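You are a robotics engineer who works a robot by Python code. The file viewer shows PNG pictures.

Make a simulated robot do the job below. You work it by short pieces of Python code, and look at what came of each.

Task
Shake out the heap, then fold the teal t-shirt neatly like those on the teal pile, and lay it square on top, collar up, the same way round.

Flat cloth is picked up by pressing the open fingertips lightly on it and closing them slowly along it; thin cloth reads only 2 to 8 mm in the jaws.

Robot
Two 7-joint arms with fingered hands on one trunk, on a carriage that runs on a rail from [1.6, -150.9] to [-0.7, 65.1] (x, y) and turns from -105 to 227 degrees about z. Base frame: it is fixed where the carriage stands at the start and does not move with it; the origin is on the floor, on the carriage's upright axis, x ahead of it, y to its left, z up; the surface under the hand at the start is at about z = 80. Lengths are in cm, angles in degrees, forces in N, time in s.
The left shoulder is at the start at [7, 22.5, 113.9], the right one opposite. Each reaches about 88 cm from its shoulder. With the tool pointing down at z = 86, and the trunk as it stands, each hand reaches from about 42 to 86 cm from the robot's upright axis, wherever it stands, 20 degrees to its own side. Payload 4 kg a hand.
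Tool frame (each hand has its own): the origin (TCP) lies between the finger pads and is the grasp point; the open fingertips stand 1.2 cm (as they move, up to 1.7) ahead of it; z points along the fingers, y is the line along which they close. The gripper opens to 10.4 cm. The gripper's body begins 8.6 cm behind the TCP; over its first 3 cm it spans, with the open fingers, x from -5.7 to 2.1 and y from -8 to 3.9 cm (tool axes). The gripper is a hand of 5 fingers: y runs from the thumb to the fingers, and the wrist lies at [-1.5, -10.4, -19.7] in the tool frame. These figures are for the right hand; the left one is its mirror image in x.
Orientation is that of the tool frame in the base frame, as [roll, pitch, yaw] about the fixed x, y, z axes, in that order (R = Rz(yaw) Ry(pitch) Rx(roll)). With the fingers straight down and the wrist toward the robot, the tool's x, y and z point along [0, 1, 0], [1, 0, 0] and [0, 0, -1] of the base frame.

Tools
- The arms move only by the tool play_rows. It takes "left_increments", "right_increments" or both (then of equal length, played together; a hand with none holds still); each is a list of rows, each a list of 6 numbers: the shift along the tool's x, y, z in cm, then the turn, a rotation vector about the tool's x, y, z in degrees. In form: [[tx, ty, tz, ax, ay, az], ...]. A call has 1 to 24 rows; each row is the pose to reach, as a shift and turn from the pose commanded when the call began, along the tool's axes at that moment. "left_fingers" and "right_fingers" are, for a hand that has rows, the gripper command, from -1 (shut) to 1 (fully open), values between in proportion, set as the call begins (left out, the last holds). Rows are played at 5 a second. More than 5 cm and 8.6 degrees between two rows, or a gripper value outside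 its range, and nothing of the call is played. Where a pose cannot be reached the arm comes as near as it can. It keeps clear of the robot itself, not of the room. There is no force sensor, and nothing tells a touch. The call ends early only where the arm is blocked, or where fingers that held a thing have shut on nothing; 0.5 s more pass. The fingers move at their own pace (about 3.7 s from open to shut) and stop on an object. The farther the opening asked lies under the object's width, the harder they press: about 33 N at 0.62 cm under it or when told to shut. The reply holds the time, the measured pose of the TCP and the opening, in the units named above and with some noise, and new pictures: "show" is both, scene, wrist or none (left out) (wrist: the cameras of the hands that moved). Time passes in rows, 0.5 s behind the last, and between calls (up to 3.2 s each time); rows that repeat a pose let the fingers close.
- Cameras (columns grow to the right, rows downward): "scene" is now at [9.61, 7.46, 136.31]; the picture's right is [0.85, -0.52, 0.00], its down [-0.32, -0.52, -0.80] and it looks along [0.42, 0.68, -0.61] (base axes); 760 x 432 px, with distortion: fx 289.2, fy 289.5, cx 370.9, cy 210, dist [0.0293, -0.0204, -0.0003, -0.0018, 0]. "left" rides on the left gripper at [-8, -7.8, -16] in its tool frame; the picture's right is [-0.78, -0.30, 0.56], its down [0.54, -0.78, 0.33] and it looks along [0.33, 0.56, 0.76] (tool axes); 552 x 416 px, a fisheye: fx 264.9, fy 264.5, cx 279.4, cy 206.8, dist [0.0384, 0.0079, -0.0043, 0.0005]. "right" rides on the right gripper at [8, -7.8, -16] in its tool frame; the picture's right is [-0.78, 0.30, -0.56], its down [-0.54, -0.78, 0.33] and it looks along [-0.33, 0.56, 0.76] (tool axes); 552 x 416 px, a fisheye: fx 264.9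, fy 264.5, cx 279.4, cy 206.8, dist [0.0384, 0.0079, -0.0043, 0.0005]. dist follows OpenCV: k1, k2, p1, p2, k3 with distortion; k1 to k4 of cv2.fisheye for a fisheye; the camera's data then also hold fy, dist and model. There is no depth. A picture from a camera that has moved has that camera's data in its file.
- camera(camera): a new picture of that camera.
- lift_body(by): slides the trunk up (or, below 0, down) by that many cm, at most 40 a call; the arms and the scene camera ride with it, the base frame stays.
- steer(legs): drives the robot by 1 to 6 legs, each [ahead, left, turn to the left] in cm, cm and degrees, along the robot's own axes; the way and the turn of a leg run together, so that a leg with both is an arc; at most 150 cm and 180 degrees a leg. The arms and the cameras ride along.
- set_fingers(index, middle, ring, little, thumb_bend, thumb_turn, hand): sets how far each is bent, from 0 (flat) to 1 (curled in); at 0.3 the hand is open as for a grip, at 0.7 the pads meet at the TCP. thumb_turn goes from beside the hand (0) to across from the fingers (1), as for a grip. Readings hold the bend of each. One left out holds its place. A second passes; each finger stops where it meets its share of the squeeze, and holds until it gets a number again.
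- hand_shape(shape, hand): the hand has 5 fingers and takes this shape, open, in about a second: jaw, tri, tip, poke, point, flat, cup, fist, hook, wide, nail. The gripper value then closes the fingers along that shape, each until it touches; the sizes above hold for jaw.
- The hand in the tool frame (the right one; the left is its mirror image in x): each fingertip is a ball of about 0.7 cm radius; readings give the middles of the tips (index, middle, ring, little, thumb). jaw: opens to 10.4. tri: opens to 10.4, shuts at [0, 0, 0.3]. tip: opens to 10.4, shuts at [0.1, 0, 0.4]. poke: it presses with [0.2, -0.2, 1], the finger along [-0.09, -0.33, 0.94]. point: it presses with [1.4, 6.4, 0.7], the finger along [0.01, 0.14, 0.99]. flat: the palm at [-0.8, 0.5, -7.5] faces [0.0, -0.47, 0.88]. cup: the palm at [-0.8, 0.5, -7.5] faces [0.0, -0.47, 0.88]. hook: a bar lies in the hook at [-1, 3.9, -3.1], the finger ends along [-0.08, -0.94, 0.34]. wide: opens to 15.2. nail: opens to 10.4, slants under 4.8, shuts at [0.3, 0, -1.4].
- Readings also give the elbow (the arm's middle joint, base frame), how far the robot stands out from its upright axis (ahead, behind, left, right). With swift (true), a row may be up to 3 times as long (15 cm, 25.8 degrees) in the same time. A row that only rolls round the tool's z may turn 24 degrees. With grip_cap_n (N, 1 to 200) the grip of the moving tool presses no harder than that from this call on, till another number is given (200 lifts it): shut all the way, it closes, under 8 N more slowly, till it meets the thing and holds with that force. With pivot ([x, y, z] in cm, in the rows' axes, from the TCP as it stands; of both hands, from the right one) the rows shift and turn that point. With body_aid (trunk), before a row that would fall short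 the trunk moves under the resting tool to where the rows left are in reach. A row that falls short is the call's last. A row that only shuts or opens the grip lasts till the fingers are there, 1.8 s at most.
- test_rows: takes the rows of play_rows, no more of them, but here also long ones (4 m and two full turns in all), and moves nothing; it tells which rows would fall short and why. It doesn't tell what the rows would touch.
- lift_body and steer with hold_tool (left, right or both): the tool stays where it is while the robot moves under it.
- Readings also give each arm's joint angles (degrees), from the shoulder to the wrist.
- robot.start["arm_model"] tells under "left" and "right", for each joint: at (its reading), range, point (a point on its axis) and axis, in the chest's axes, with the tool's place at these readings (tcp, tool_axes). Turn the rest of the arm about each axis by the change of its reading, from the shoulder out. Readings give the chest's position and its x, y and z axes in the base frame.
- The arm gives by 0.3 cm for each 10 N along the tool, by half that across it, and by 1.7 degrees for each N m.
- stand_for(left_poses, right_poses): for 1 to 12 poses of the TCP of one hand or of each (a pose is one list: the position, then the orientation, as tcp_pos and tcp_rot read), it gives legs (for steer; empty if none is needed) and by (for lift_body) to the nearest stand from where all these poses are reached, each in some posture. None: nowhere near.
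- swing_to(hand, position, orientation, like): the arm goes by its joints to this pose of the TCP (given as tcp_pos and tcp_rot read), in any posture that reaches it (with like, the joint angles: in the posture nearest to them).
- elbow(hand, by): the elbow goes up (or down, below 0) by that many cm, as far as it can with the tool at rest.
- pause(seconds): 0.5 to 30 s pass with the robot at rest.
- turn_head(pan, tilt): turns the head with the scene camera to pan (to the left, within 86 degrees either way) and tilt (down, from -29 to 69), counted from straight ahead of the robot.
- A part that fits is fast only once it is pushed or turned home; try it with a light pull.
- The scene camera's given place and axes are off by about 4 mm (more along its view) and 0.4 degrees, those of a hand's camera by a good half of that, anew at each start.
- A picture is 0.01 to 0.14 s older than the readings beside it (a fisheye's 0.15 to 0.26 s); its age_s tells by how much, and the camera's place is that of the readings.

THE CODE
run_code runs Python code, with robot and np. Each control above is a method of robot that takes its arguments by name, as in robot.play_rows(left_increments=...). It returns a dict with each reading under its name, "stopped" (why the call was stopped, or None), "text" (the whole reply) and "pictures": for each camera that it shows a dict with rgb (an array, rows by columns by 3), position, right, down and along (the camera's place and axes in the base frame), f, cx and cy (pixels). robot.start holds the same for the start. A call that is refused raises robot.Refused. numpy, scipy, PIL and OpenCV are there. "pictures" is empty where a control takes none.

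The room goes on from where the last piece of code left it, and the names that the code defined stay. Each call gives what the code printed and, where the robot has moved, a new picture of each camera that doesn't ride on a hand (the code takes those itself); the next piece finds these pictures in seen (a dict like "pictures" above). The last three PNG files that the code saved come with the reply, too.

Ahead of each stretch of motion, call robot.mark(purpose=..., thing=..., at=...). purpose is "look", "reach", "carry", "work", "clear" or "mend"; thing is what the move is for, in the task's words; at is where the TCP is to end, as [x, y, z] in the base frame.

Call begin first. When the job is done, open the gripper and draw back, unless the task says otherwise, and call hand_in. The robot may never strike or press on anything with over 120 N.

Request:
begin()

```text
The code runs in /workdir/runs/start0.
t: 0.0
left_tcp_pos: [41.93, 44.83, 110.83]
left_tcp_rot: [179.9, 0.0, 90.0]
left_finger_gap: 10.36
left_shape: jaw
left_bend: [0.3, 0.3, 0.3, 0.3, 0.3, 0.97]
left_fingertips: [[-0.57, 5.82, 0.29], [1.14, 5.91, 0.36], [2.74, 6.04, -0.01], [4.26, 5.69, -1.92], [0.03, -5.86, 0.18]]
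left_joint angles: [-10.3, 83.5, 47.9, 116.8, 86.3, -92.3, 22.0]
left_elbow: [7.9, 56.5, 111.3]
right_tcp_pos: [57.02, 9.01, 112.27]
right_tcp_rot: [-179.9, 0.1, 90.0]
right_finger_gap: 10.37
right_shape: jaw
right_bend: [0.3, 0.3, 0.3, 0.3, 0.3, 0.97]
right_fingertips: [[0.59, 5.84, 0.36], [-1.1, 5.94, 0.42], [-2.79, 5.84, 0.01], [-4.31, 5.67, -1.85], [0.05, -5.89, 0.16]]
right_joint angles: [118.4, 4.2, -95.0, 80.7, -97.5, 83.2, -102.8]
right_elbow: [37.0, -23.0, 129.9]
trunk travel left (down, up): [-63.4, 30.6]
robot x, y, heading: [-0.38, 0.08, -0.3]
stands out: [65.0, 23.0, 87.0, 173.0]
chest position: [-0.0, -0.0, 113.86]
chest axes: [[1.0, 0.0, 0.0], [0.0, 1.0, 0.0], [0.0, 0.0, 1.0]]
head pan, tilt: [58.3, 37.3]
at 0 s; pictures: scene
```

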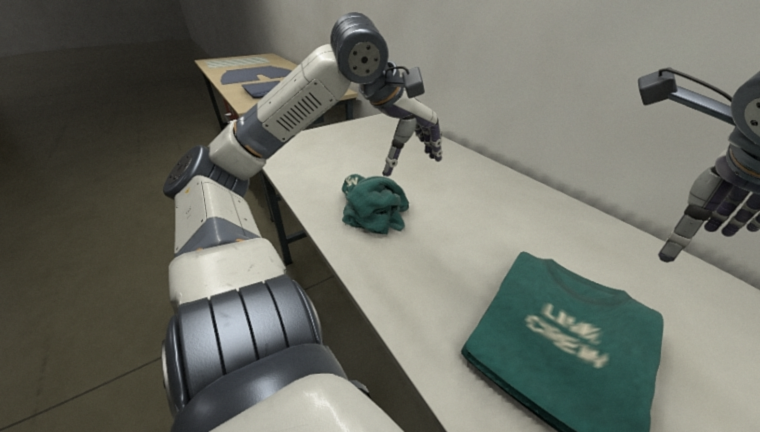

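```python
import json, time
from PIL import Image
print({k:(v if k!='pictures' else list(v.keys())) for k,v in robot.start.items()})
s=robot.start['pictures']['scene']
print({k:v for k,v in s.items() if k!='rgb'})
def save(p,name,scale=2):
    im=Image.fromarray(p['rgb'].astype(np.uint8))
    im=im.resize((int(im.width*scale),int(im.height*scale)),Image.LANCZOS)
    im.save(name)
save(s,'s0.png')
for c in ['left','right']:
    r=robot.camera(camera=c)
    p=r['pictures'][c]
    print({k:v for k,v in p.items() if k!='rgb'})
    save(p,c+'0.png')
```

```text
{'stopped': None, 'text': 't: 0.0\nleft_tcp_pos: [41.93, 44.83, 110.83]\nleft_tcp_rot: [179.9, 0.0, 90.0]\nleft_finger_gap: 10.36\nleft_shape: jaw\nleft_bend: [0.3, 0.3, 0.3, 0.3, 0.3, 0.97]\nleft_fingertips: [[-0.57, 5.82, 0.29], [1.14, 5.91, 0.36], [2.74, 6.04, -0.01], [4.26, 5.69, -1.92], [0.03, -5.86, 0.18]]\nleft_joint angles: [-10.3, 83.5, 47.9, 116.8, 86.3, -92.3, 22.0]\nleft_elbow: [7.9, 56.5, 111.3]\nright_tcp_pos: [57.02, 9.01, 112.27]\nright_tcp_rot: [-179.9, 0.1, 90.0]\nright_finger_gap: 10.37\nright_shape: jaw\nright_bend: [0.3, 0.3, 0.3, 0.3, 0.3, 0.97]\nright_fingertips: [[0.59, 5.84, 0.36], [-1.1, 5.94, 0.42], [-2.79, 5.84, 0.01], [-4.31, 5.67, -1.85], [0.05, -5.89, 0.16]]\nright_joint angles: [118.4, 4.2, -95.0, 80.7, -97.5, 83.2, -102.8]\nright_elbow: [37.0, -23.0, 129.9]\ntrunk travel left (down, up): [-63.4, 30.6]\nrobot x, y, heading: [-0.38, 0.08, -0.3]\nstands out: [65.0, 23.0, 87.0, 173.0]\nchest position: [-0.0, -0.0, 113.86]\nchest axes: [[1.0, 0.0, 0.0], [0.0, 1.0, 0.0], [0.0, 0.0, 1.0]]\nhead pan, tilt: [58.3, 37.3]', 't': 0.0, 'left_tcp_pos': [41.93, 44.83, 110.83], 'left_tcp_rot': [179.9, 0.0, 90.0], 'left_finger_gap': 10.36, 'left_shape': 'jaw', 'left_bend': [0.3, 0.3, 0.3, 0.3, 0.3, 0.97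], 'left_fingertips': [[-0.57, 5.82, 0.29], [1.14, 5.91, 0.36], [2.74, 6.04, -0.01], [4.26, 5.69, -1.92], [0.03, -5.86, 0.18]], 'left_joint angles': [-10.3, 83.5, 47.9, 116.8, 86.3, -92.3, 22.0], 'left_elbow': [7.9, 56.5, 111.3], 'right_tcp_pos': [57.02, 9.01, 112.27], 'right_tcp_rot': [-179.9, 0.1, 90.0], 'right_finger_gap': 10.37, 'right_shape': 'jaw', 'right_bend': [0.3, 0.3, 0.3, 0.3, 0.3, 0.97], 'right_fingertips': [[0.59, 5.84, 0.36], [-1.1, 5.94, 0.42], [-2.79, 5.84, 0.01], [-4.31, 5.67, -1.85], [0.05, -5.89, 0.16]], 'right_joint angles': [118.4, 4.2, -95.0, 80.7, -97.5, 83.2, -102.8], 'right_elbow': [37.0, -23.0, 129.9], 'trunk travel left (down, up)': [-63.4, 30.6], 'robot x, y, heading': [-0.38, 0.08, -0.3], 'stands out': [65.0, 23.0, 87.0, 173.0], 'chest position': [-0.0, -0.0, 113.86], 'chest axes': [[1.0, 0.0, 0.0], [0.0, 1.0, 0.0], [0.0, 0.0, 1.0]], 'head pan, tilt': [58.3, 37.3], 'pictures': ['scene', 'right', 'left'], 'arm_model': {'left': {'at': [-10.3, 83.53, 47.91, 116.82, 86.29, -92.29, 21.95], 'range': [[-66.0, 170.0], [-23.0, 147.0], [-147.0, 147.0], [2.0, 144.0], [-164.0, 164.0], [-115.0, 115.0], [-172.0, 172.0]], 'point': [[7.0, 15.5, 0.0], [7.0, 22.5, 0.0], [6.79, 32.63, -1.13], [7.9, 56.45, -2.56], [15.9, 54.47, 3.84], [31.46, 46.34, 16.69], [34.78, 46.34, 12.3]], 'axis': [[0.0, -1.0, 0.0], [0.9839, 0.0, -0.1788], [0.0201, -0.9936, 0.1108], [0.6111, -0.0755, -0.788], [-0.7153, 0.3737, -0.5905], [-0.2987, -0.9274, -0.225], [-0.6027, 0.0005, 0.798]], 'slides': [False, False, False, False, False, False, False], 'tcp': [41.93, 44.83, -3.02], 'tool_axes': [[0.0005, 1.0, -0.0003], [1.0, -0.0005, 0.0011], [0.0011, -0.0003, -1.0]]}, 'right': {'at': [118.43, 4.19, -94.98, 80.69, -97.52, 83.19, -102.75], 'range': [[-66.0, 170.0], [-23.0, 147.0], [-147.0,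 147.0], [2.0, 144.0], [-164.0, 164.0], [-115.0, 115.0], [-172.0, 172.0]], 'point': [[7.0, -15.5, 0.0], [7.0, -22.5, 0.0], [15.94, -23.25, 4.84], [37.03, -23.0, 16.06], [41.25, -13.55, 17.37], [46.6, 7.53, 18.15], [49.9, 7.53, 13.76]], 'axis': [[0.0, -1.0, 0.0], [0.476, 0.0, -0.8794], [0.8771, -0.0731, 0.4748], [-0.4687, 0.0866, 0.8791], [0.246, 0.9686, 0.0357], [-0.7798, 0.2197, -0.5863], [0.6008, -0.0007, -0.7994]], 'slides': [False, False, False, False, False, False, False], 'tcp': [57.02, 9.01, -1.59], 'tool_axes': [[-0.0005, 1.0, -0.0013], [1.0, 0.0005, -0.0013], [-0.0013, -0.0013, -1.0]]}}}
{'position': array([  9.61,   7.46, 136.31]), 'right': array([ 0.8512, -0.5248,  0.    ]), 'down': array([-0.3184, -0.5164, -0.795 ]), 'along': array([ 0.4172,  0.6767, -0.6066]), 'f': 289.2, 'cx': 370.9, 'cy': 210.0, 'fy': 289.5, 'dist': array([ 0.0293, -0.0204, -0.0003, -0.0018,  0.    ]), 'model': 'radial', 'age_s': 0.03}
{'position': array([ 34.05,  36.83, 126.76]), 'right': array([-0.2966, -0.7766, -0.5558]), 'down': array([-0.7765,  0.5349, -0.333 ]), 'along': array([ 0.5559,  0.3328, -0.7617]), 'f': 264.9, 'cx': 279.4, 'cy': 206.8, 'fy': 264.5, 'dist': array([ 0.0384,  0.0079, -0.0043,  0.0005]), 'model': 'fisheye', 'age_s': 0.201}
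{'position': array([ 49.23,  17.09, 128.21]), 'right': array([ 0.2975, -0.7749,  0.5577]), 'down': array([-0.7777, -0.5356, -0.3292]), 'along': array([ 0.5537, -0.3358, -0.7619]), 'f': 264.9, 'cx': 279.4, 'cy': 206.8, 'fy': 264.5, 'dist': array([ 0.0384,  0.0079, -0.0043,  0.0005]), 'model': 'fisheye', 'age_s': 0.237}
at 0 s; pictures: s0.png, left0.png, right0.png
```

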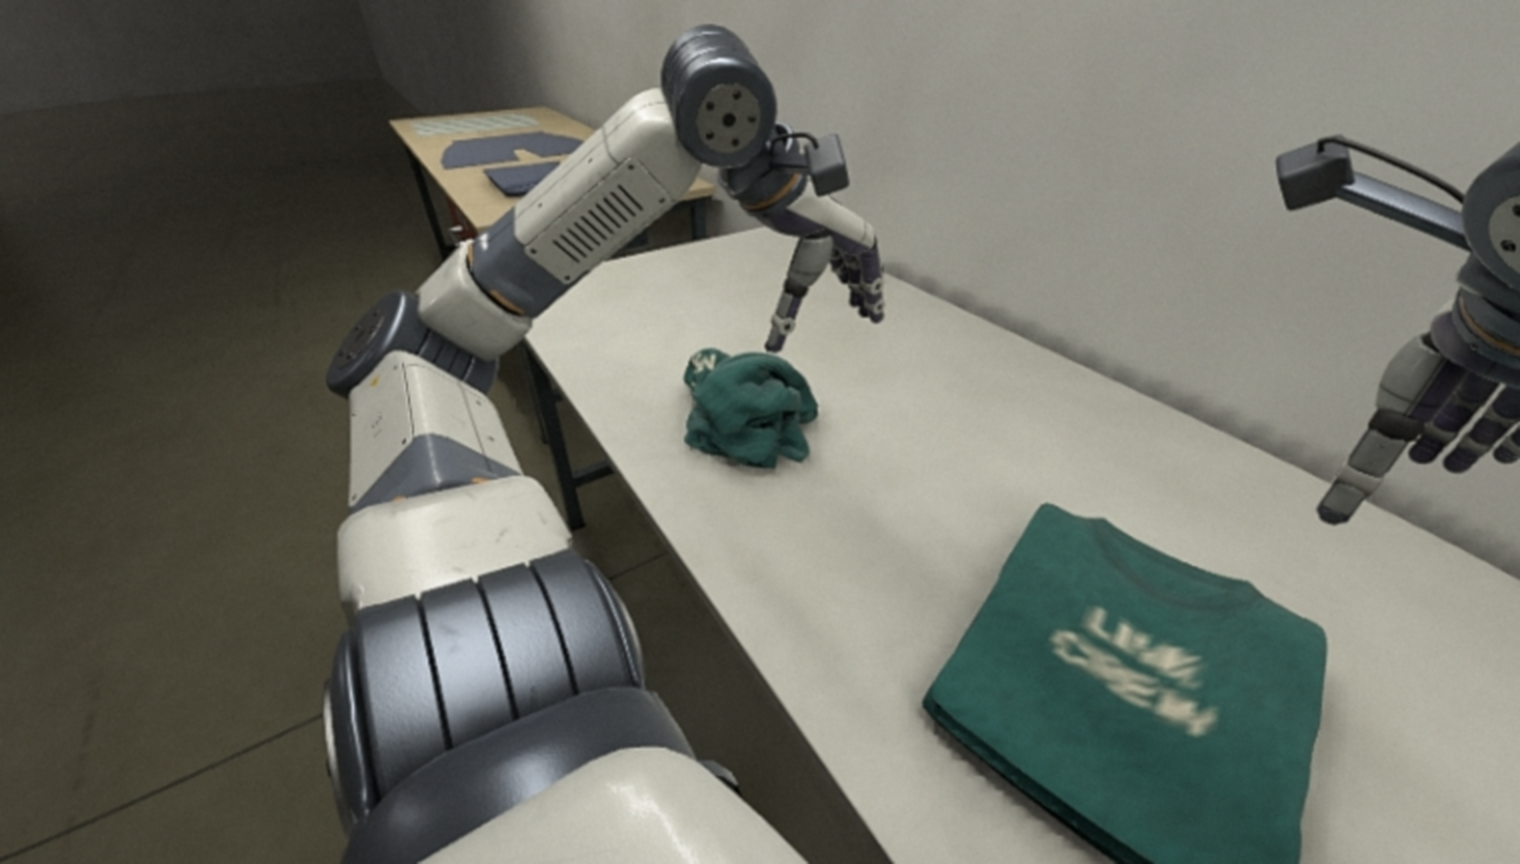

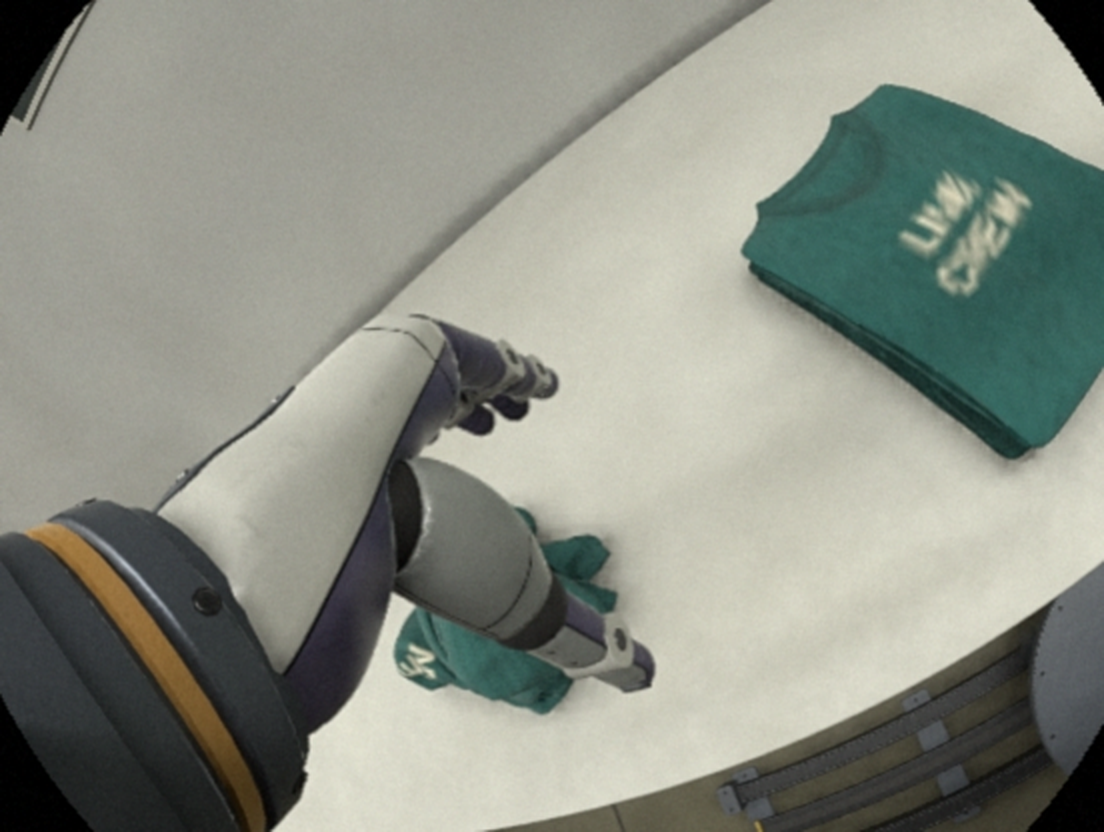

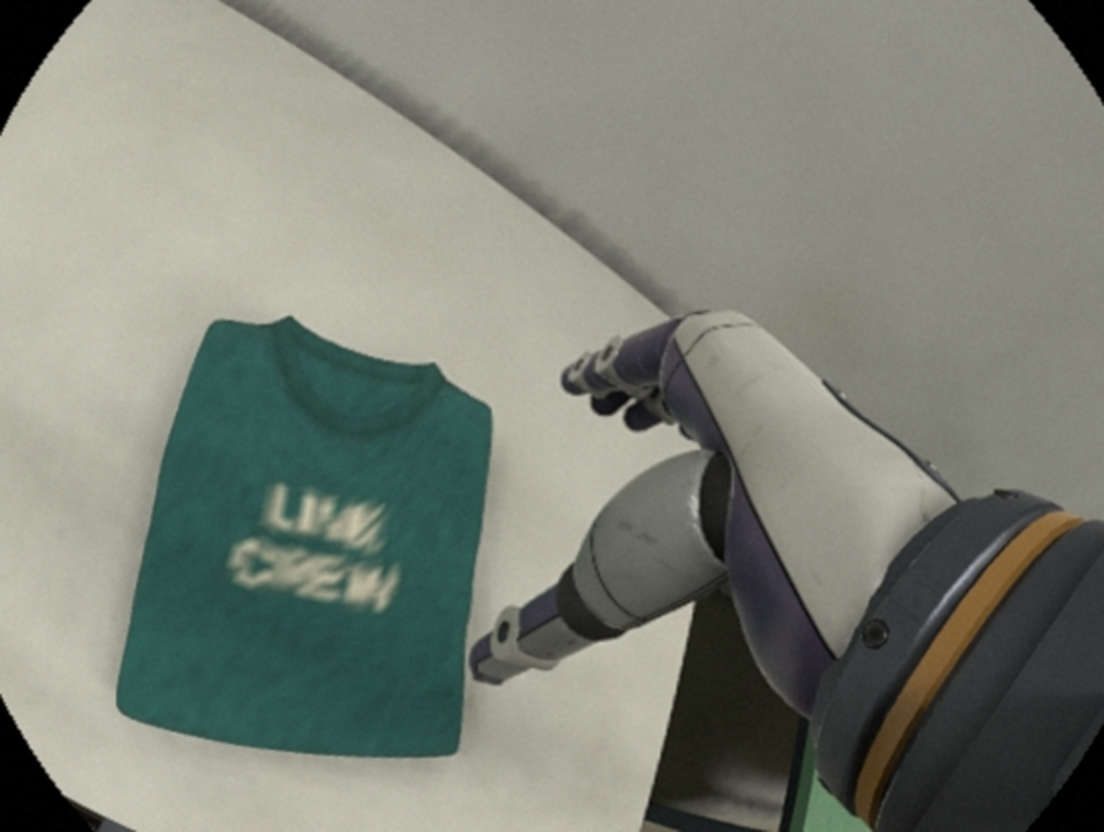

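```python
import cv2
from scipy.spatial.transform import Rotation as Rot
from PIL import ImageDraw
def proj(p,P):
    P=np.asarray(P,float); d=P-p['position']
    x=d@p['right']; y=d@p['down']; z=d@p['along']
    k=p['dist']
    if p['model']=='fisheye':
        r=np.hypot(x,y); th=np.arctan2(r,z)
        td=th*(1+k[0]*th**2+k[1]*th**4+k[2]*th**6+k[3]*th**8)
        u=td*x/np.maximum(r,1e-9); v=td*y/np.maximum(r,1e-9)
        ok=th<1.35
    else:
        zz=np.maximum(z,1e-6); a=x/zz; b=y/zz; r2=a*a+b*b
        f=1+k[0]*r2+k[1]*r2**2+k[4]*r2**3
        u=a*f+2*k[2]*a*b+k[3]*(r2+2*a*a); v=b*f+k[2]*(r2+2*b*b)+2*k[3]*a*b
        ok=(z>0)&(r2<2.7)
    U=u*p['f']+p['cx']; V=v*p['fy']+p['cy']
    return np.stack([np.where(ok,U,-1e4),np.where(ok,V,-1e4)],-1)
def ray(p,uv):
    K=np.array([[p['f'],0,p['cx']],[0,p['fy'],p['cy']],[0,0,1]])
    pt=np.array([[uv]],float)
    if p['model']=='fisheye':
        n=cv2.fisheye.undistortPoints(pt,K,np.array(p['dist'],float))[0,0]
    else:
        n=cv2.undistortPointsIter(pt,K,np.array(p['dist'],float),None,None,(3,100,1e-9))[0,0]
    d=n[0]*p['right']+n[1]*p['down']+p['along']
    return d/np.linalg.norm(d)
def onz(p,uv,z=80):
    d=ray(p,uv); t=(z-p['position'][2])/d[2]
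    return p['position']+t*d
def tri(obs):
    A=np.zeros((3,3)); b=np.zeros(3)
    for p,uv in obs:
        d=ray(p,uv); M=np.eye(3)-np.outer(d,d); A+=M; b+=M@p['position']
    X=np.linalg.solve(A,b)
    res=[np.linalg.norm(np.cross(X-p['position'],ray(p,uv))) for p,uv in obs]
    return X,np.round(res,2)
def ortho(p,name,z=80,xr=(10,110),yr=(-30,140),s=8,grid=10,gain=1.0,ret=False):
    # up = +x, left = +y
    xs=np.arange(xr[1],xr[0],-1/s); ys=np.arange(yr[1],yr[0],-1/s)
    X,Y=np.meshgrid(xs,ys,indexing='ij')
    uv=proj(p,np.stack([X,Y,np.full_like(X,z)],-1)).astype(np.float32)
    im=cv2.remap(p['rgb'].astype(np.uint8),uv[...,0],uv[...,1],cv2.INTER_CUBIC)
    if gain!=1: im=np.clip(im.astype(float)*gain,0,255).astype(np.uint8)
    if ret: return im
    I=Image.fromarray(im); D=ImageDraw.Draw(I,'RGBA')
    if grid:
        for x in range(int(np.ceil(xr[0]/grid)*grid),int(xr[1])+1,grid):
            D.line([(0,(xr[1]-x)*s),(I.width,(xr[1]-x)*s)],fill=(255,0,0,70)); D.text((2,(xr[1]-x)*s+1),f'x{x}',fill=(255,0,0,255))
        for y in range(int(np.ceil(yr[0]/grid)*grid),int(yr[1])+1,grid):
            D.line([((yr[1]-y)*s,0),((yr[1]-y)*s,I.height)],fill=(0,0,255,70)); D.text(((yr[1]-y)*s+2,2),f'y{y}',fill=(0,0,255,255))
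    I.save(name)
S0=robot.start['pictures']['scene']; L0=robot.start['pictures']['left']; R0=robot.start['pictures']['right']
ortho(S0,'o1.png',yr=(-30,160),s=7); ortho(L0,'o2.png',yr=(-30,160),s=7); ortho(R0,'o3.png',yr=(-50,140),s=7)
```

```text
at 0 s; pictures: o1.png, o2.png, o3.png
```

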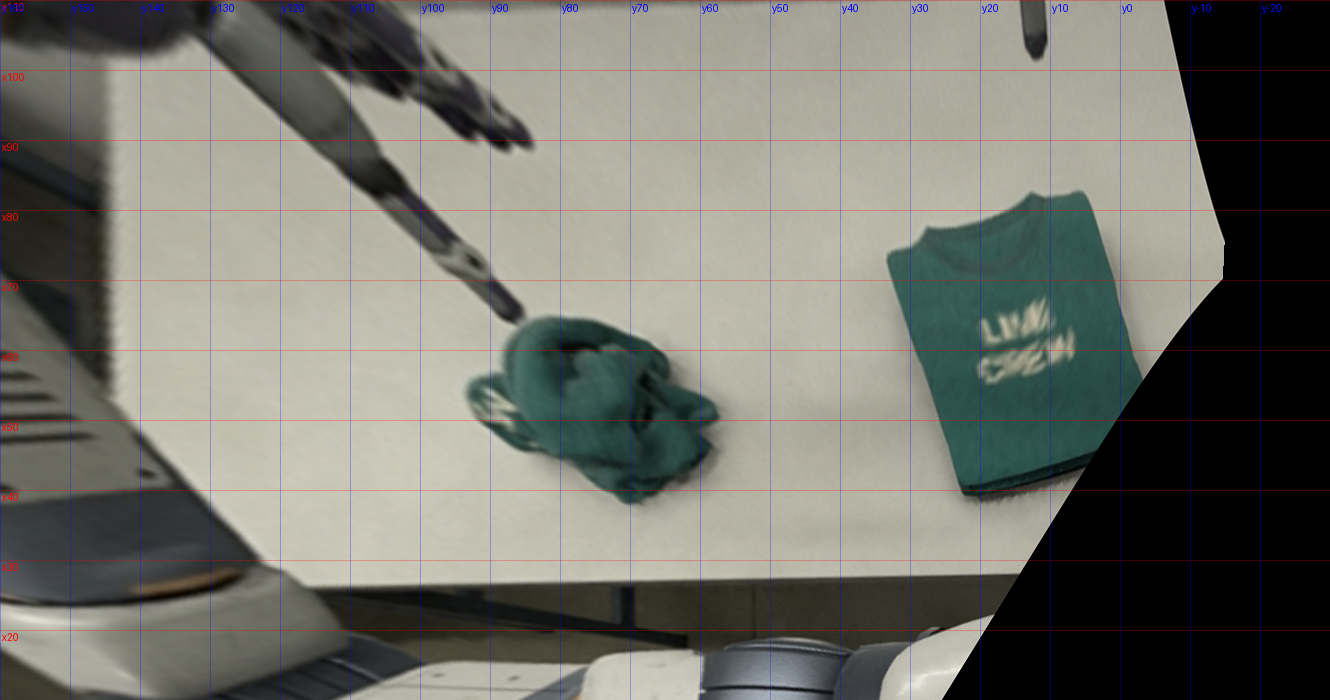

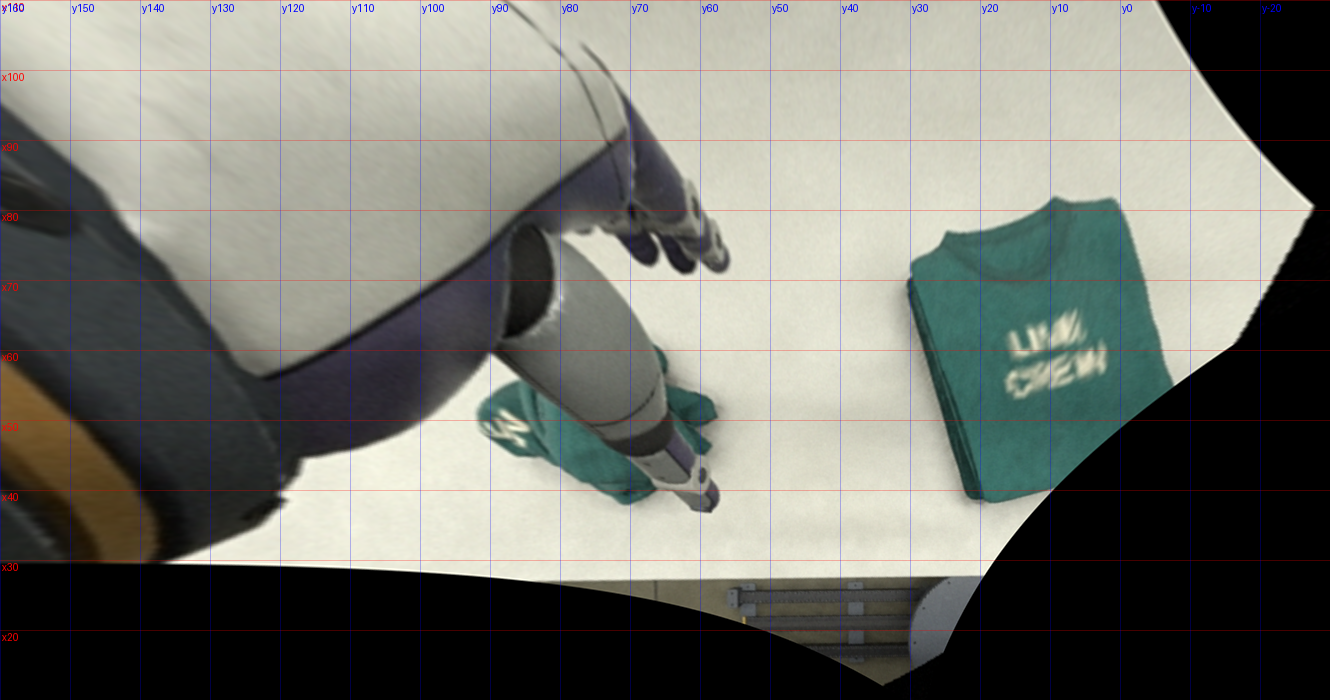

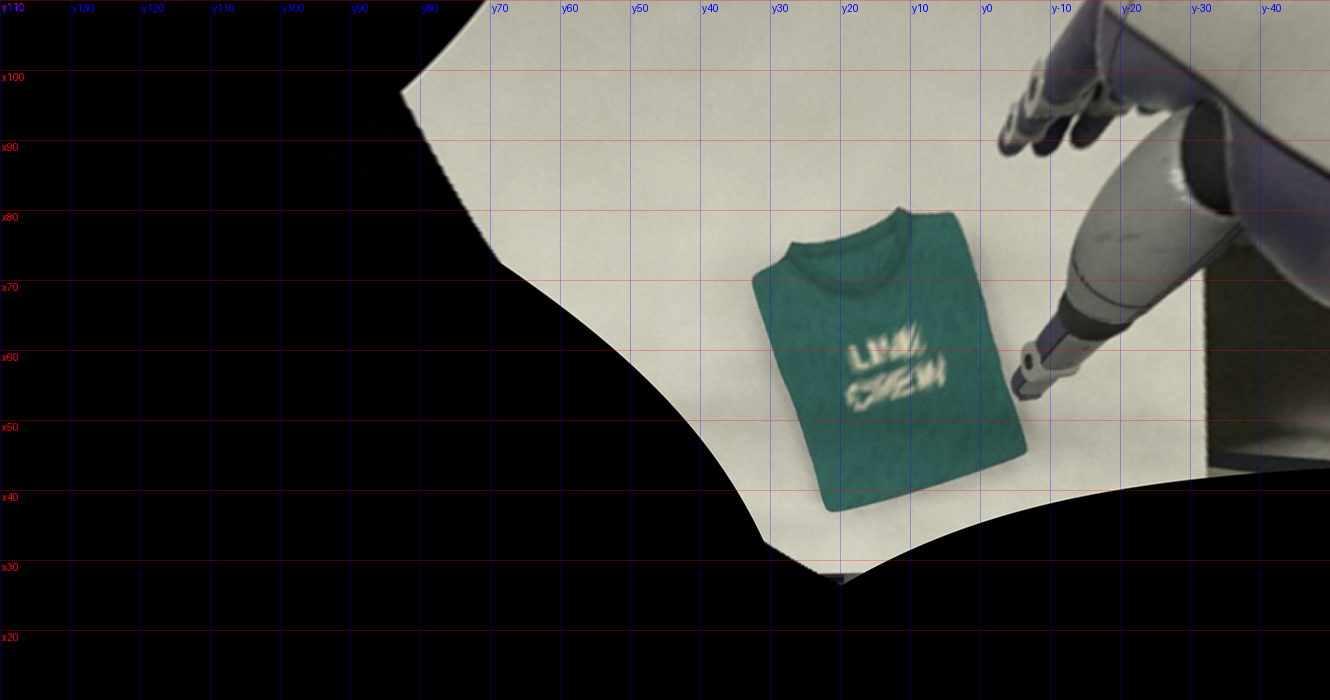

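```python
def crop(p,box,name,sc=6,gain=1.0,gamma=1.0):
    a=p['rgb'].astype(float)
    a=np.clip(255*(a*gain/255)**gamma,0,255).astype(np.uint8)
    I=Image.fromarray(a).crop(box); I=I.resize((int(I.width*sc),int(I.height*sc)),Image.BICUBIC)
    D=ImageDraw.Draw(I,'RGBA')
    st=10 if sc>=5 else 20
    for u in range((box[0]//st+1)*st,box[2],st):
        D.line([((u-box[0]+.5)*sc,0),((u-box[0]+.5)*sc,8)],fill=(255,0,0,255)); D.text(((u-box[0]+.5)*sc+2,8),str(u),fill=(255,0,0,255))
    for v in range((box[1]//st+1)*st,box[3],st):
        D.line([(0,(v-box[1]+.5)*sc),(8,(v-box[1]+.5)*sc)],fill=(255,0,0,255)); D.text((9,(v-box[1]+.5)*sc),str(v),fill=(255,0,0,255))
    I.save(name)
print('collar L',tri([(S0,(552,259)),(L0,(378.5,102)),(R0,(144.5,158))]))
print('collar R',tri([(S0,(625,291)),(L0,(416.5,58)),(R0,(217,181.5))]))
print('far L',tri([(S0,(523,252)),(L0,(371,125)),(R0,(106,161))]))
print('far R',tri([(S0,(661,314)),(L0,(441,42.5)),(R0,(245,204))]))
crop(S0,(450,240,680,432),'c1.png',5,gamma=0.6); crop(L0,(360,30,552,240),'c2.png',5,gamma=0.6); crop(S0,(330,160,420,245),'c3.png',10,gamma=0.7)
```

```text
collar L (array([72.96830807, 25.97313623, 84.07124407]), array([0.2 , 0.16, 0.16]))
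collar R (array([77.36966471, 12.05647822, 84.25404767]), array([0.2 , 0.19, 0.24]))
far L (array([67.73034274, 30.67450459, 85.35667663]), array([0.27, 0.25, 0.16]))
far R (array([76.07015142,  5.34950718, 85.28360324]), array([0.24, 0.1 , 0.16]))
at 0 s; pictures: c1.png, c2.png, c3.png
```

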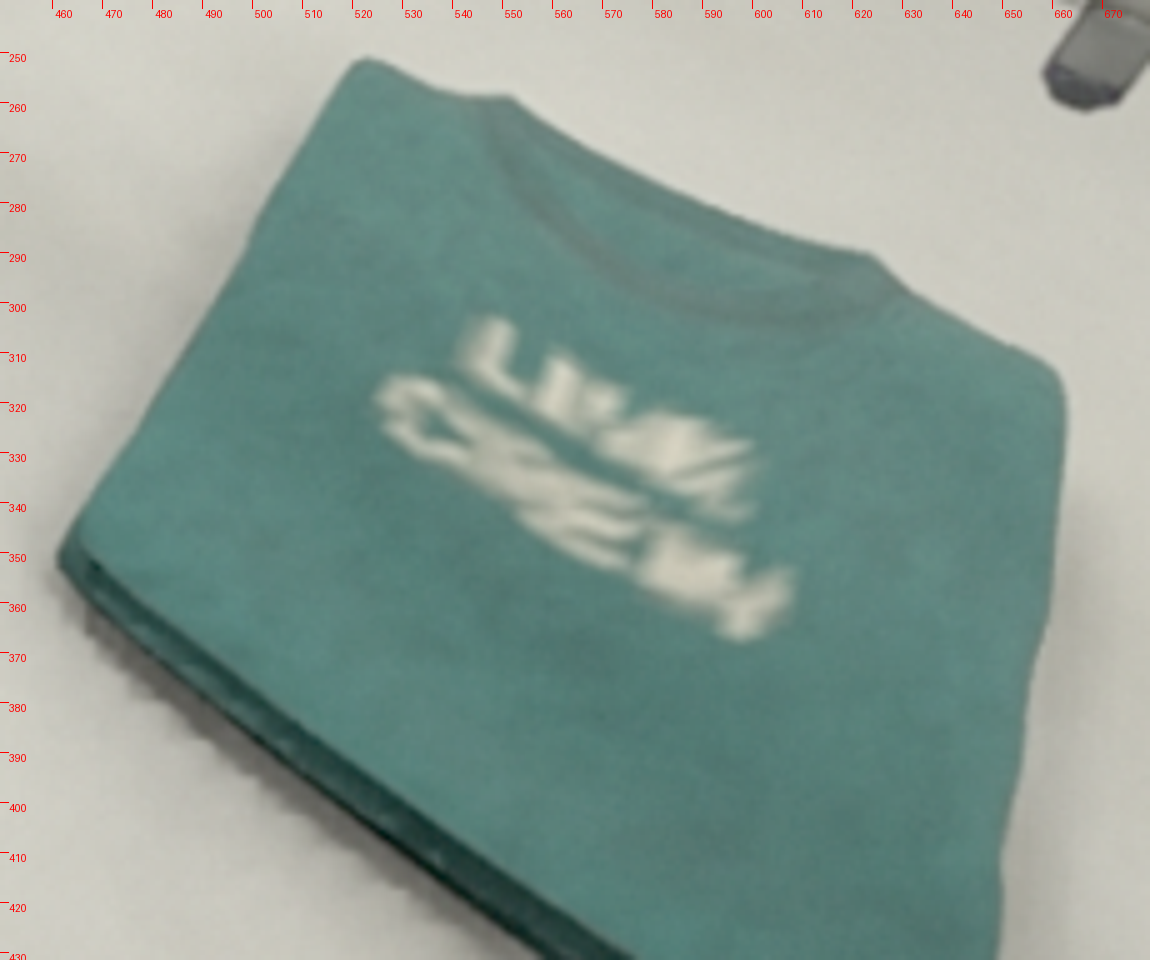

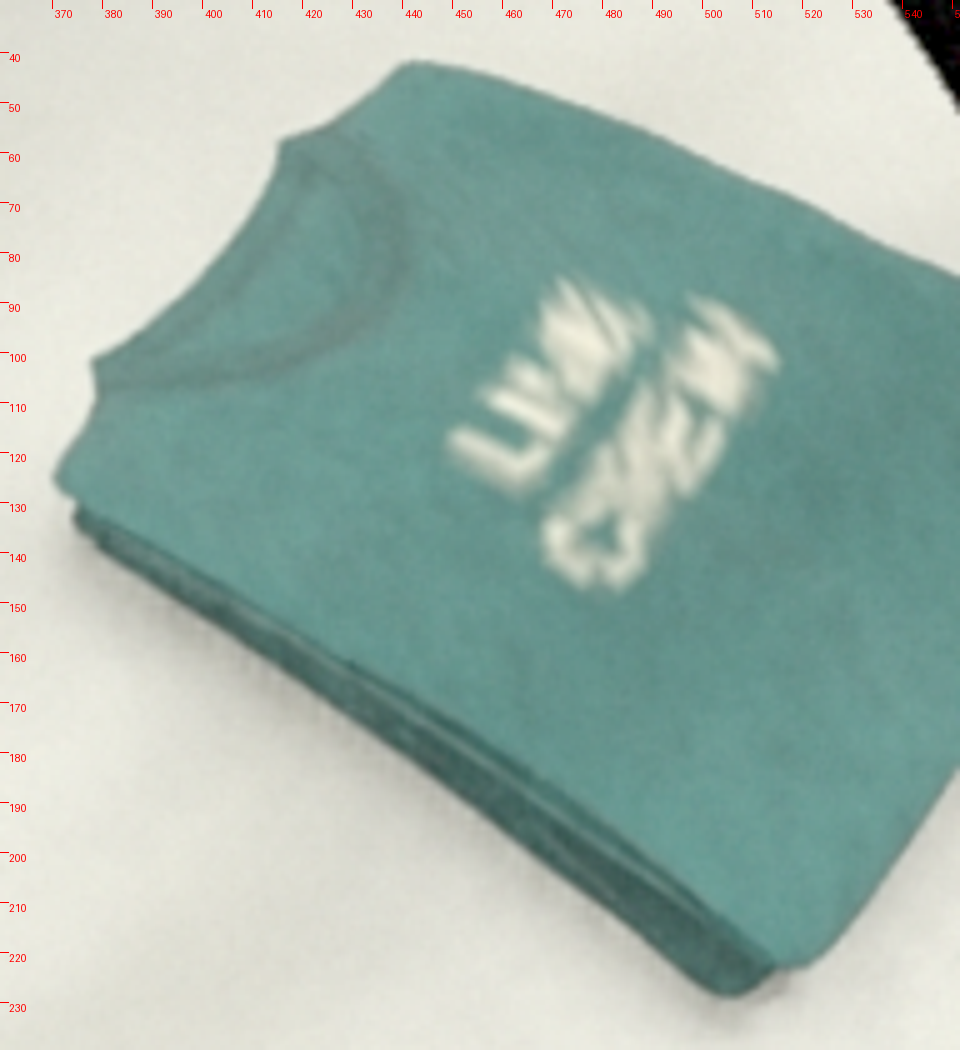

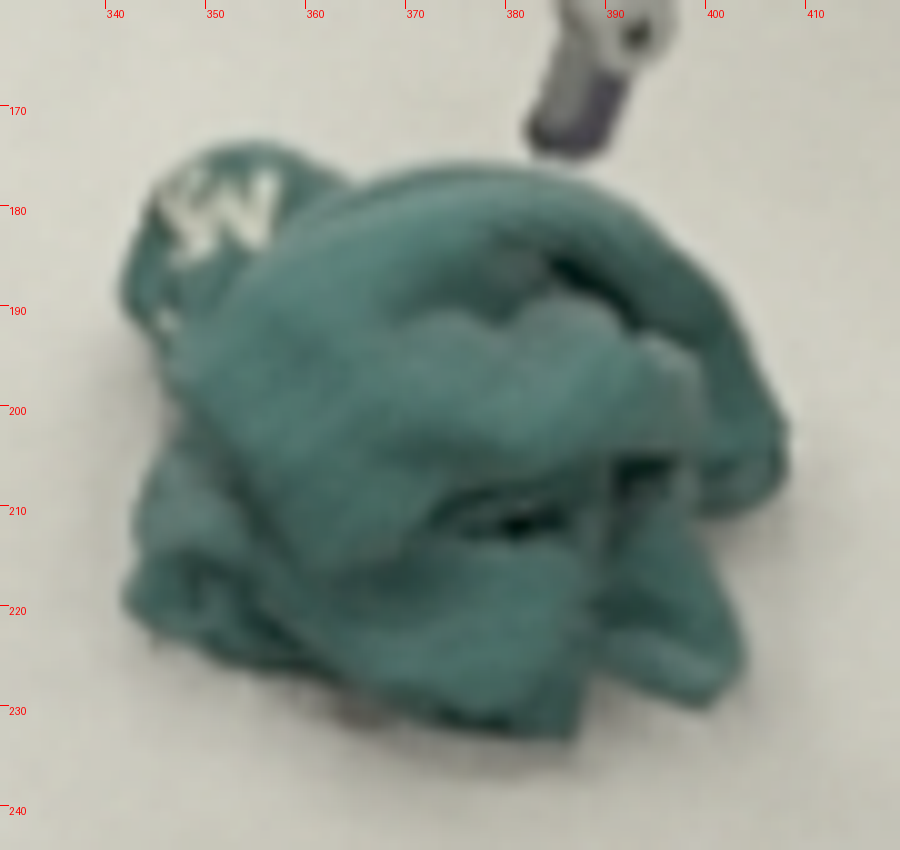

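```python
ortho(R0,'o3.png',z=85,xr=(30,85),yr=(-12,42),s=16,grid=5,gain=1.3)
for uv in [(106,161),(245,204),(229,376),(59,355),(144.5,158),(217,181.5),(178,218)]:
    print(uv,onz(R0,uv,85).round(1))
print(onz(S0,(464,345),85),onz(S0,(462,353),81),onz(L0,(517,222),85))
print([m for m in dir(robot) if not m.startswith('_')])
```

```text
(106, 161) [67.9 31.  85. ]
(245, 204) [76.4  5.2 85. ]
(229, 376) [46.  -4.4 85. ]
(59, 355) [38.3 21.2 85. ]
(144.5, 158) [72.6 25.9 85. ]
(217, 181.5) [77.1 12.2 85. ]
(178, 218) [66.5 15.  85. ]
[38.15041589 21.61100443 85.        ] [38.89497361 21.80191337 81.        ] [38.25046218 21.03002137 85.        ]
['Refused', 'start']
at 0 s; pictures: o3.png
```

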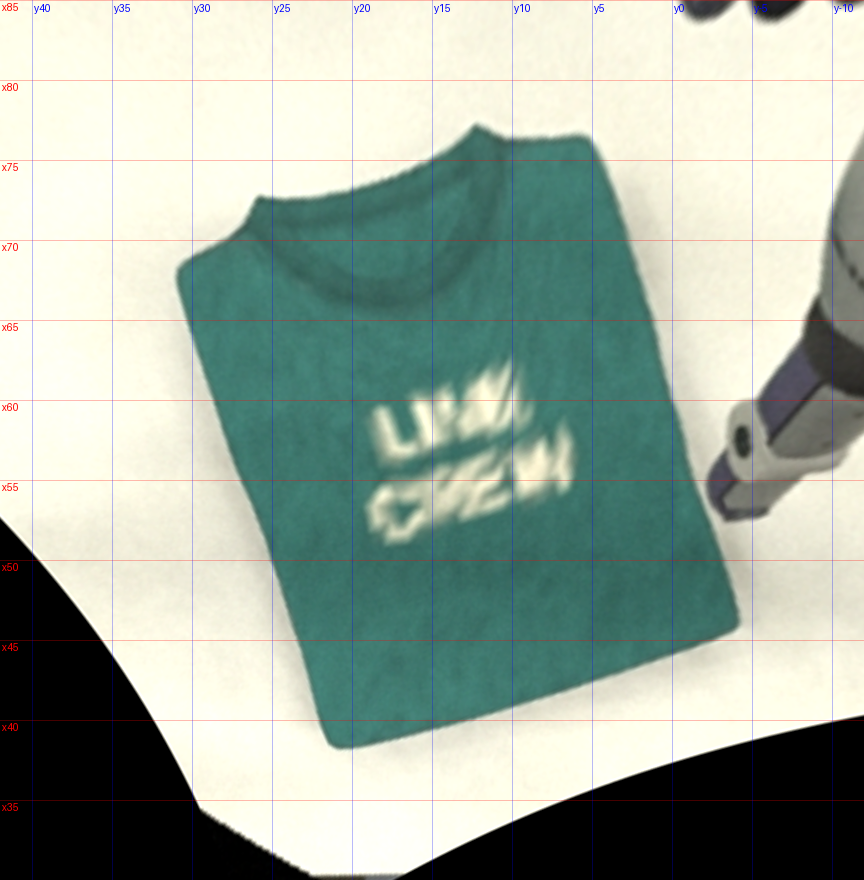

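```python
PILE=dict(c=np.array([57.3,13.3]),ang=17.9,top=85.0,corners=np.array([[67.9,31.0],[76.4,5.2],[46.0,-4.4],[38.3,21.2]]))
ST={}
def upd(r):
    for k,v in r.items():
        if k not in('pictures','text'): ST[k]=v
    return r
def brief(r=None):
    r=r or ST
    print('t',r.get('t'),'stopped',r.get('stopped'),'base',r.get('robot x, y, heading'),'chest',r.get('chest position'))
    for h in('left','right'):
        print(' ',h,r.get(h+'_tcp_pos'),r.get(h+'_tcp_rot'),'gap',r.get(h+'_finger_gap'),'q',r.get(h+'_joint angles'),'elb',r.get(h+'_elbow'))
def cam(c):
    return robot.camera(camera=c)['pictures'][c]
robot.mark(purpose='reach',thing='heap (teal t-shirt)',at=[57,74,112])
r=upd(robot.steer(legs=[[-0.6,64.5,0]])); print(r['text'])
r=upd(robot.turn_head(pan=8,tilt=48))
S1=r['pictures']['scene']; L1=cam('left'); R1=cam('right')
save(S1,'s.png'); save(L1,'l.png'); save(R1,'r.png')
```

```text
t: 4.0
left_tcp_pos: [41.28, 109.19, 110.81]
left_tcp_rot: [179.9, 0.0, 90.0]
left_finger_gap: 10.36
left_shape: jaw
left_bend: [0.3, 0.3, 0.3, 0.3, 0.3, 0.97]
left_fingertips: [[-0.57, 5.82, 0.29], [1.14, 5.91, 0.36], [2.74, 6.04, -0.01], [4.26, 5.69, -1.92], [0.03, -5.86, 0.18]]
left_joint angles: [-10.3, 83.5, 47.9, 116.8, 86.3, -92.3, 22.0]
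left_elbow: [7.2, 120.8, 111.3]
right_tcp_pos: [56.37, 73.37, 112.26]
right_tcp_rot: [-179.9, 0.1, 90.0]
right_finger_gap: 10.37
right_shape: jaw
right_bend: [0.3, 0.3, 0.3, 0.3, 0.3, 0.97]
right_fingertips: [[0.59, 5.84, 0.36], [-1.1, 5.94, 0.42], [-2.79, 5.84, 0.01], [-4.31, 5.67, -1.85], [0.05, -5.89, 0.16]]
right_joint angles: [118.4, 4.2, -95.0, 80.7, -97.5, 83.2, -102.7]
right_elbow: [36.4, 41.3, 129.9]
trunk travel left (down, up): [-63.4, 30.6]
robot x, y, heading: [-0.62, 64.34, -0.1]
stands out: [65.0, 23.0, 63.0, 237.0]
chest position: [-0.64, 64.36, 113.86]
chest axes: [[1.0, 0.0001, 0.0], [-0.0001, 1.0, -0.0004], [0.0, 0.0004, 1.0]]
head pan, tilt: [58.3, 37.3]
at 6 s; pictures: scene, s.png, l.png, r.png
```

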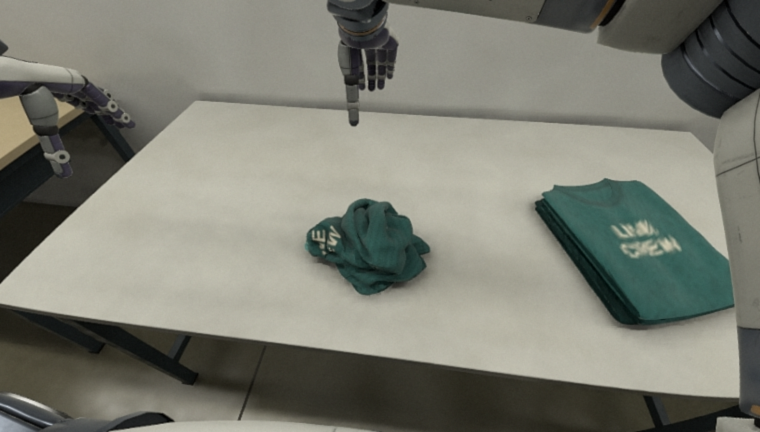

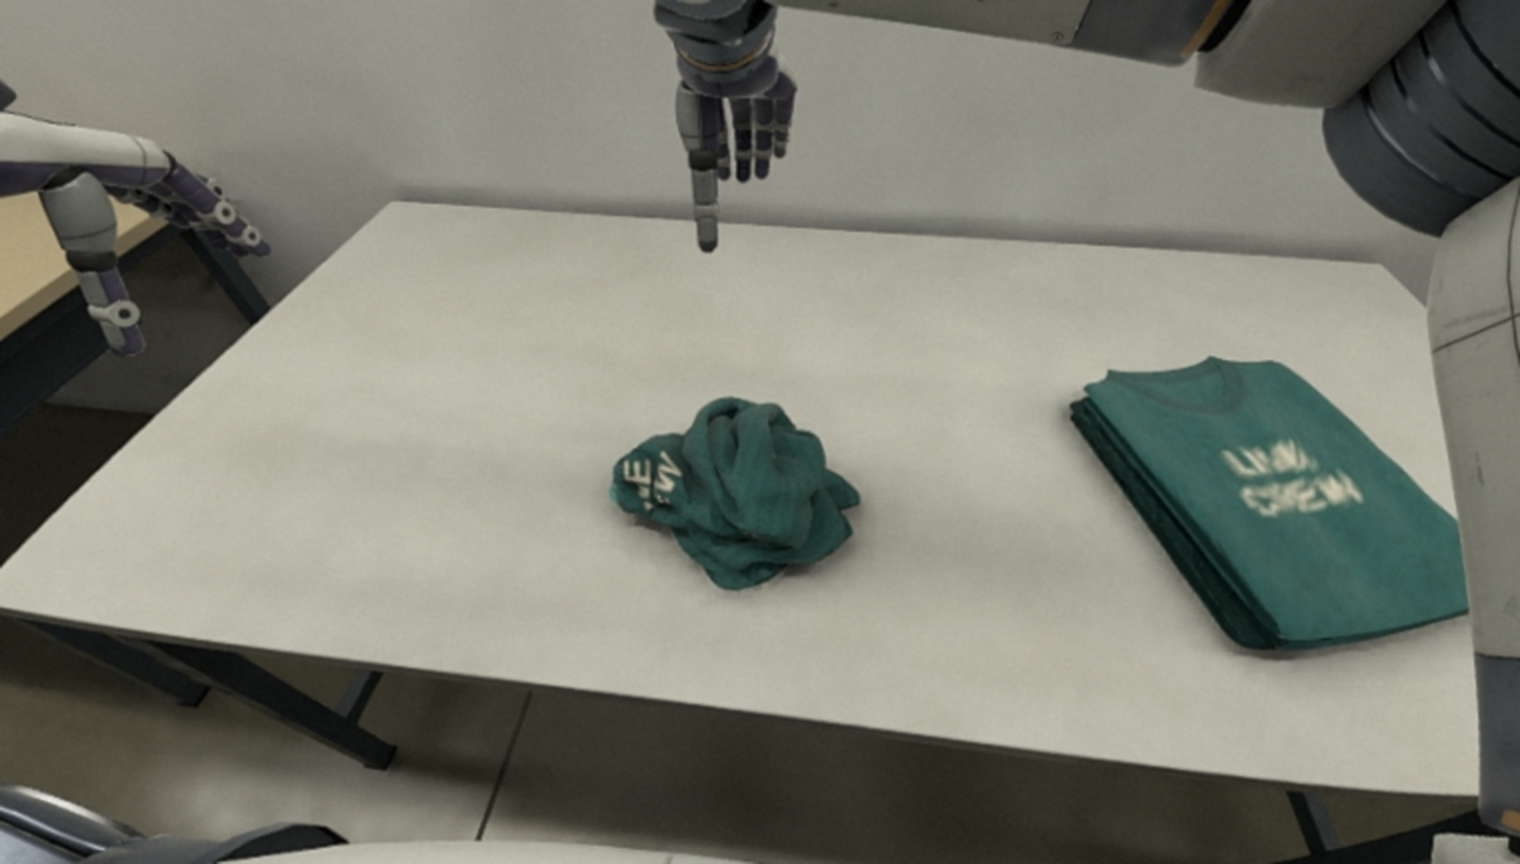

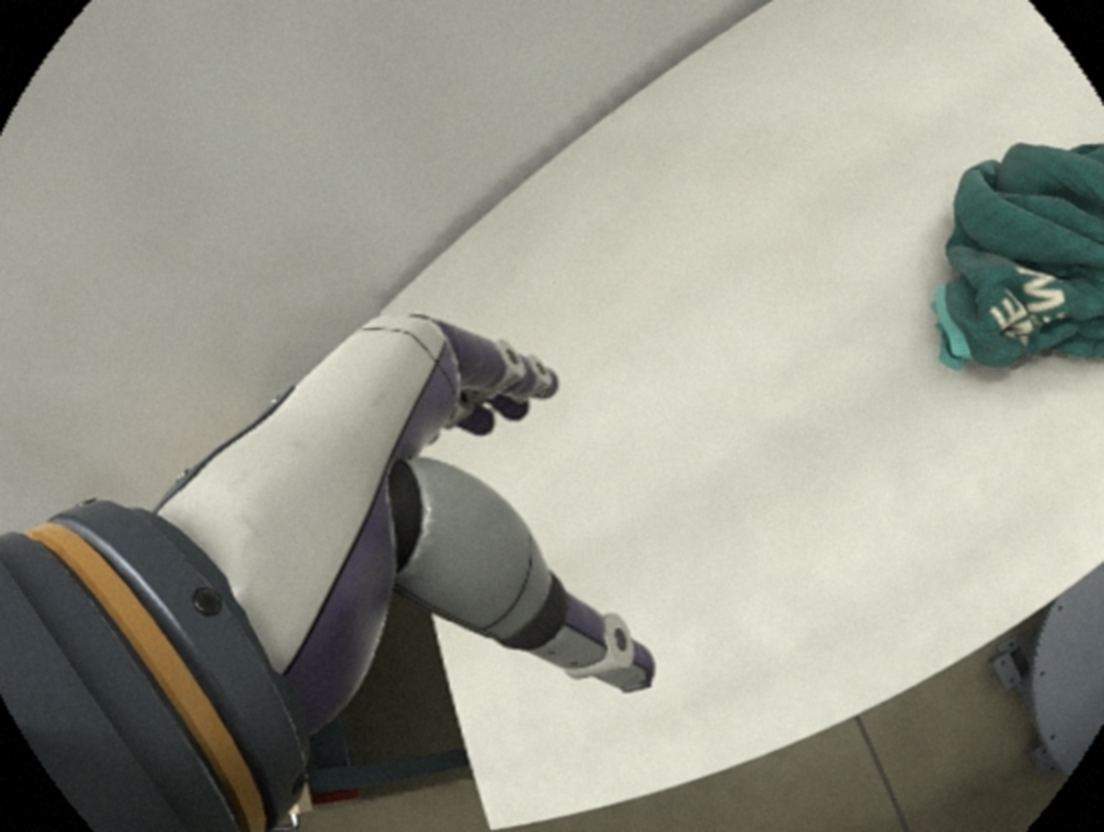

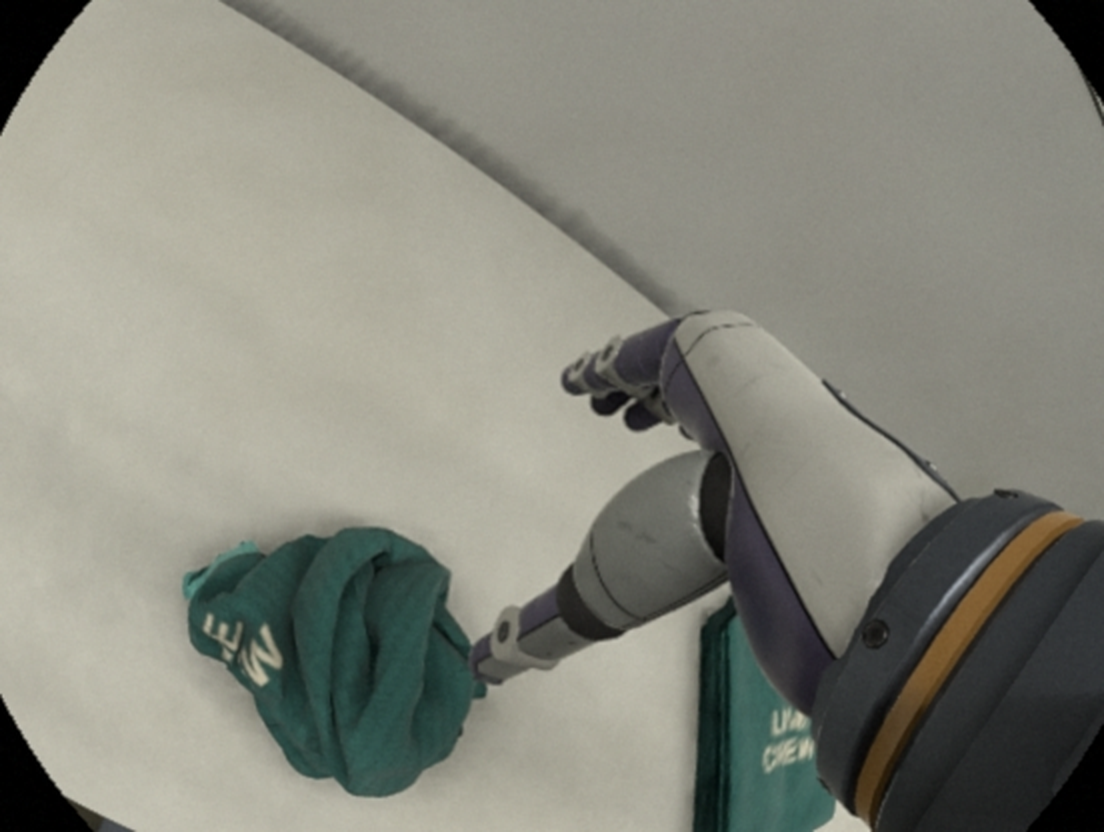

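```python
def camavg(c,n=4):
    ps=[cam(c) for i in range(n)]
    p=dict(ps[-1]); p['rgb']=np.mean([q['rgb'].astype(float) for q in ps],0)
    return p
S1=camavg('scene'); L1=camavg('left'); R1=camavg('right')
crop(S1,(295,188,440,302),'c1.png',8,gamma=0.7); crop(L1,(455,60,552,200),'c2.png',8,gamma=0.7); crop(R1,(80,250,255,410),'c3.png',7,gamma=0.7)
```

```text
at 6 s; pictures: c1.png, c2.png, c3.png
```

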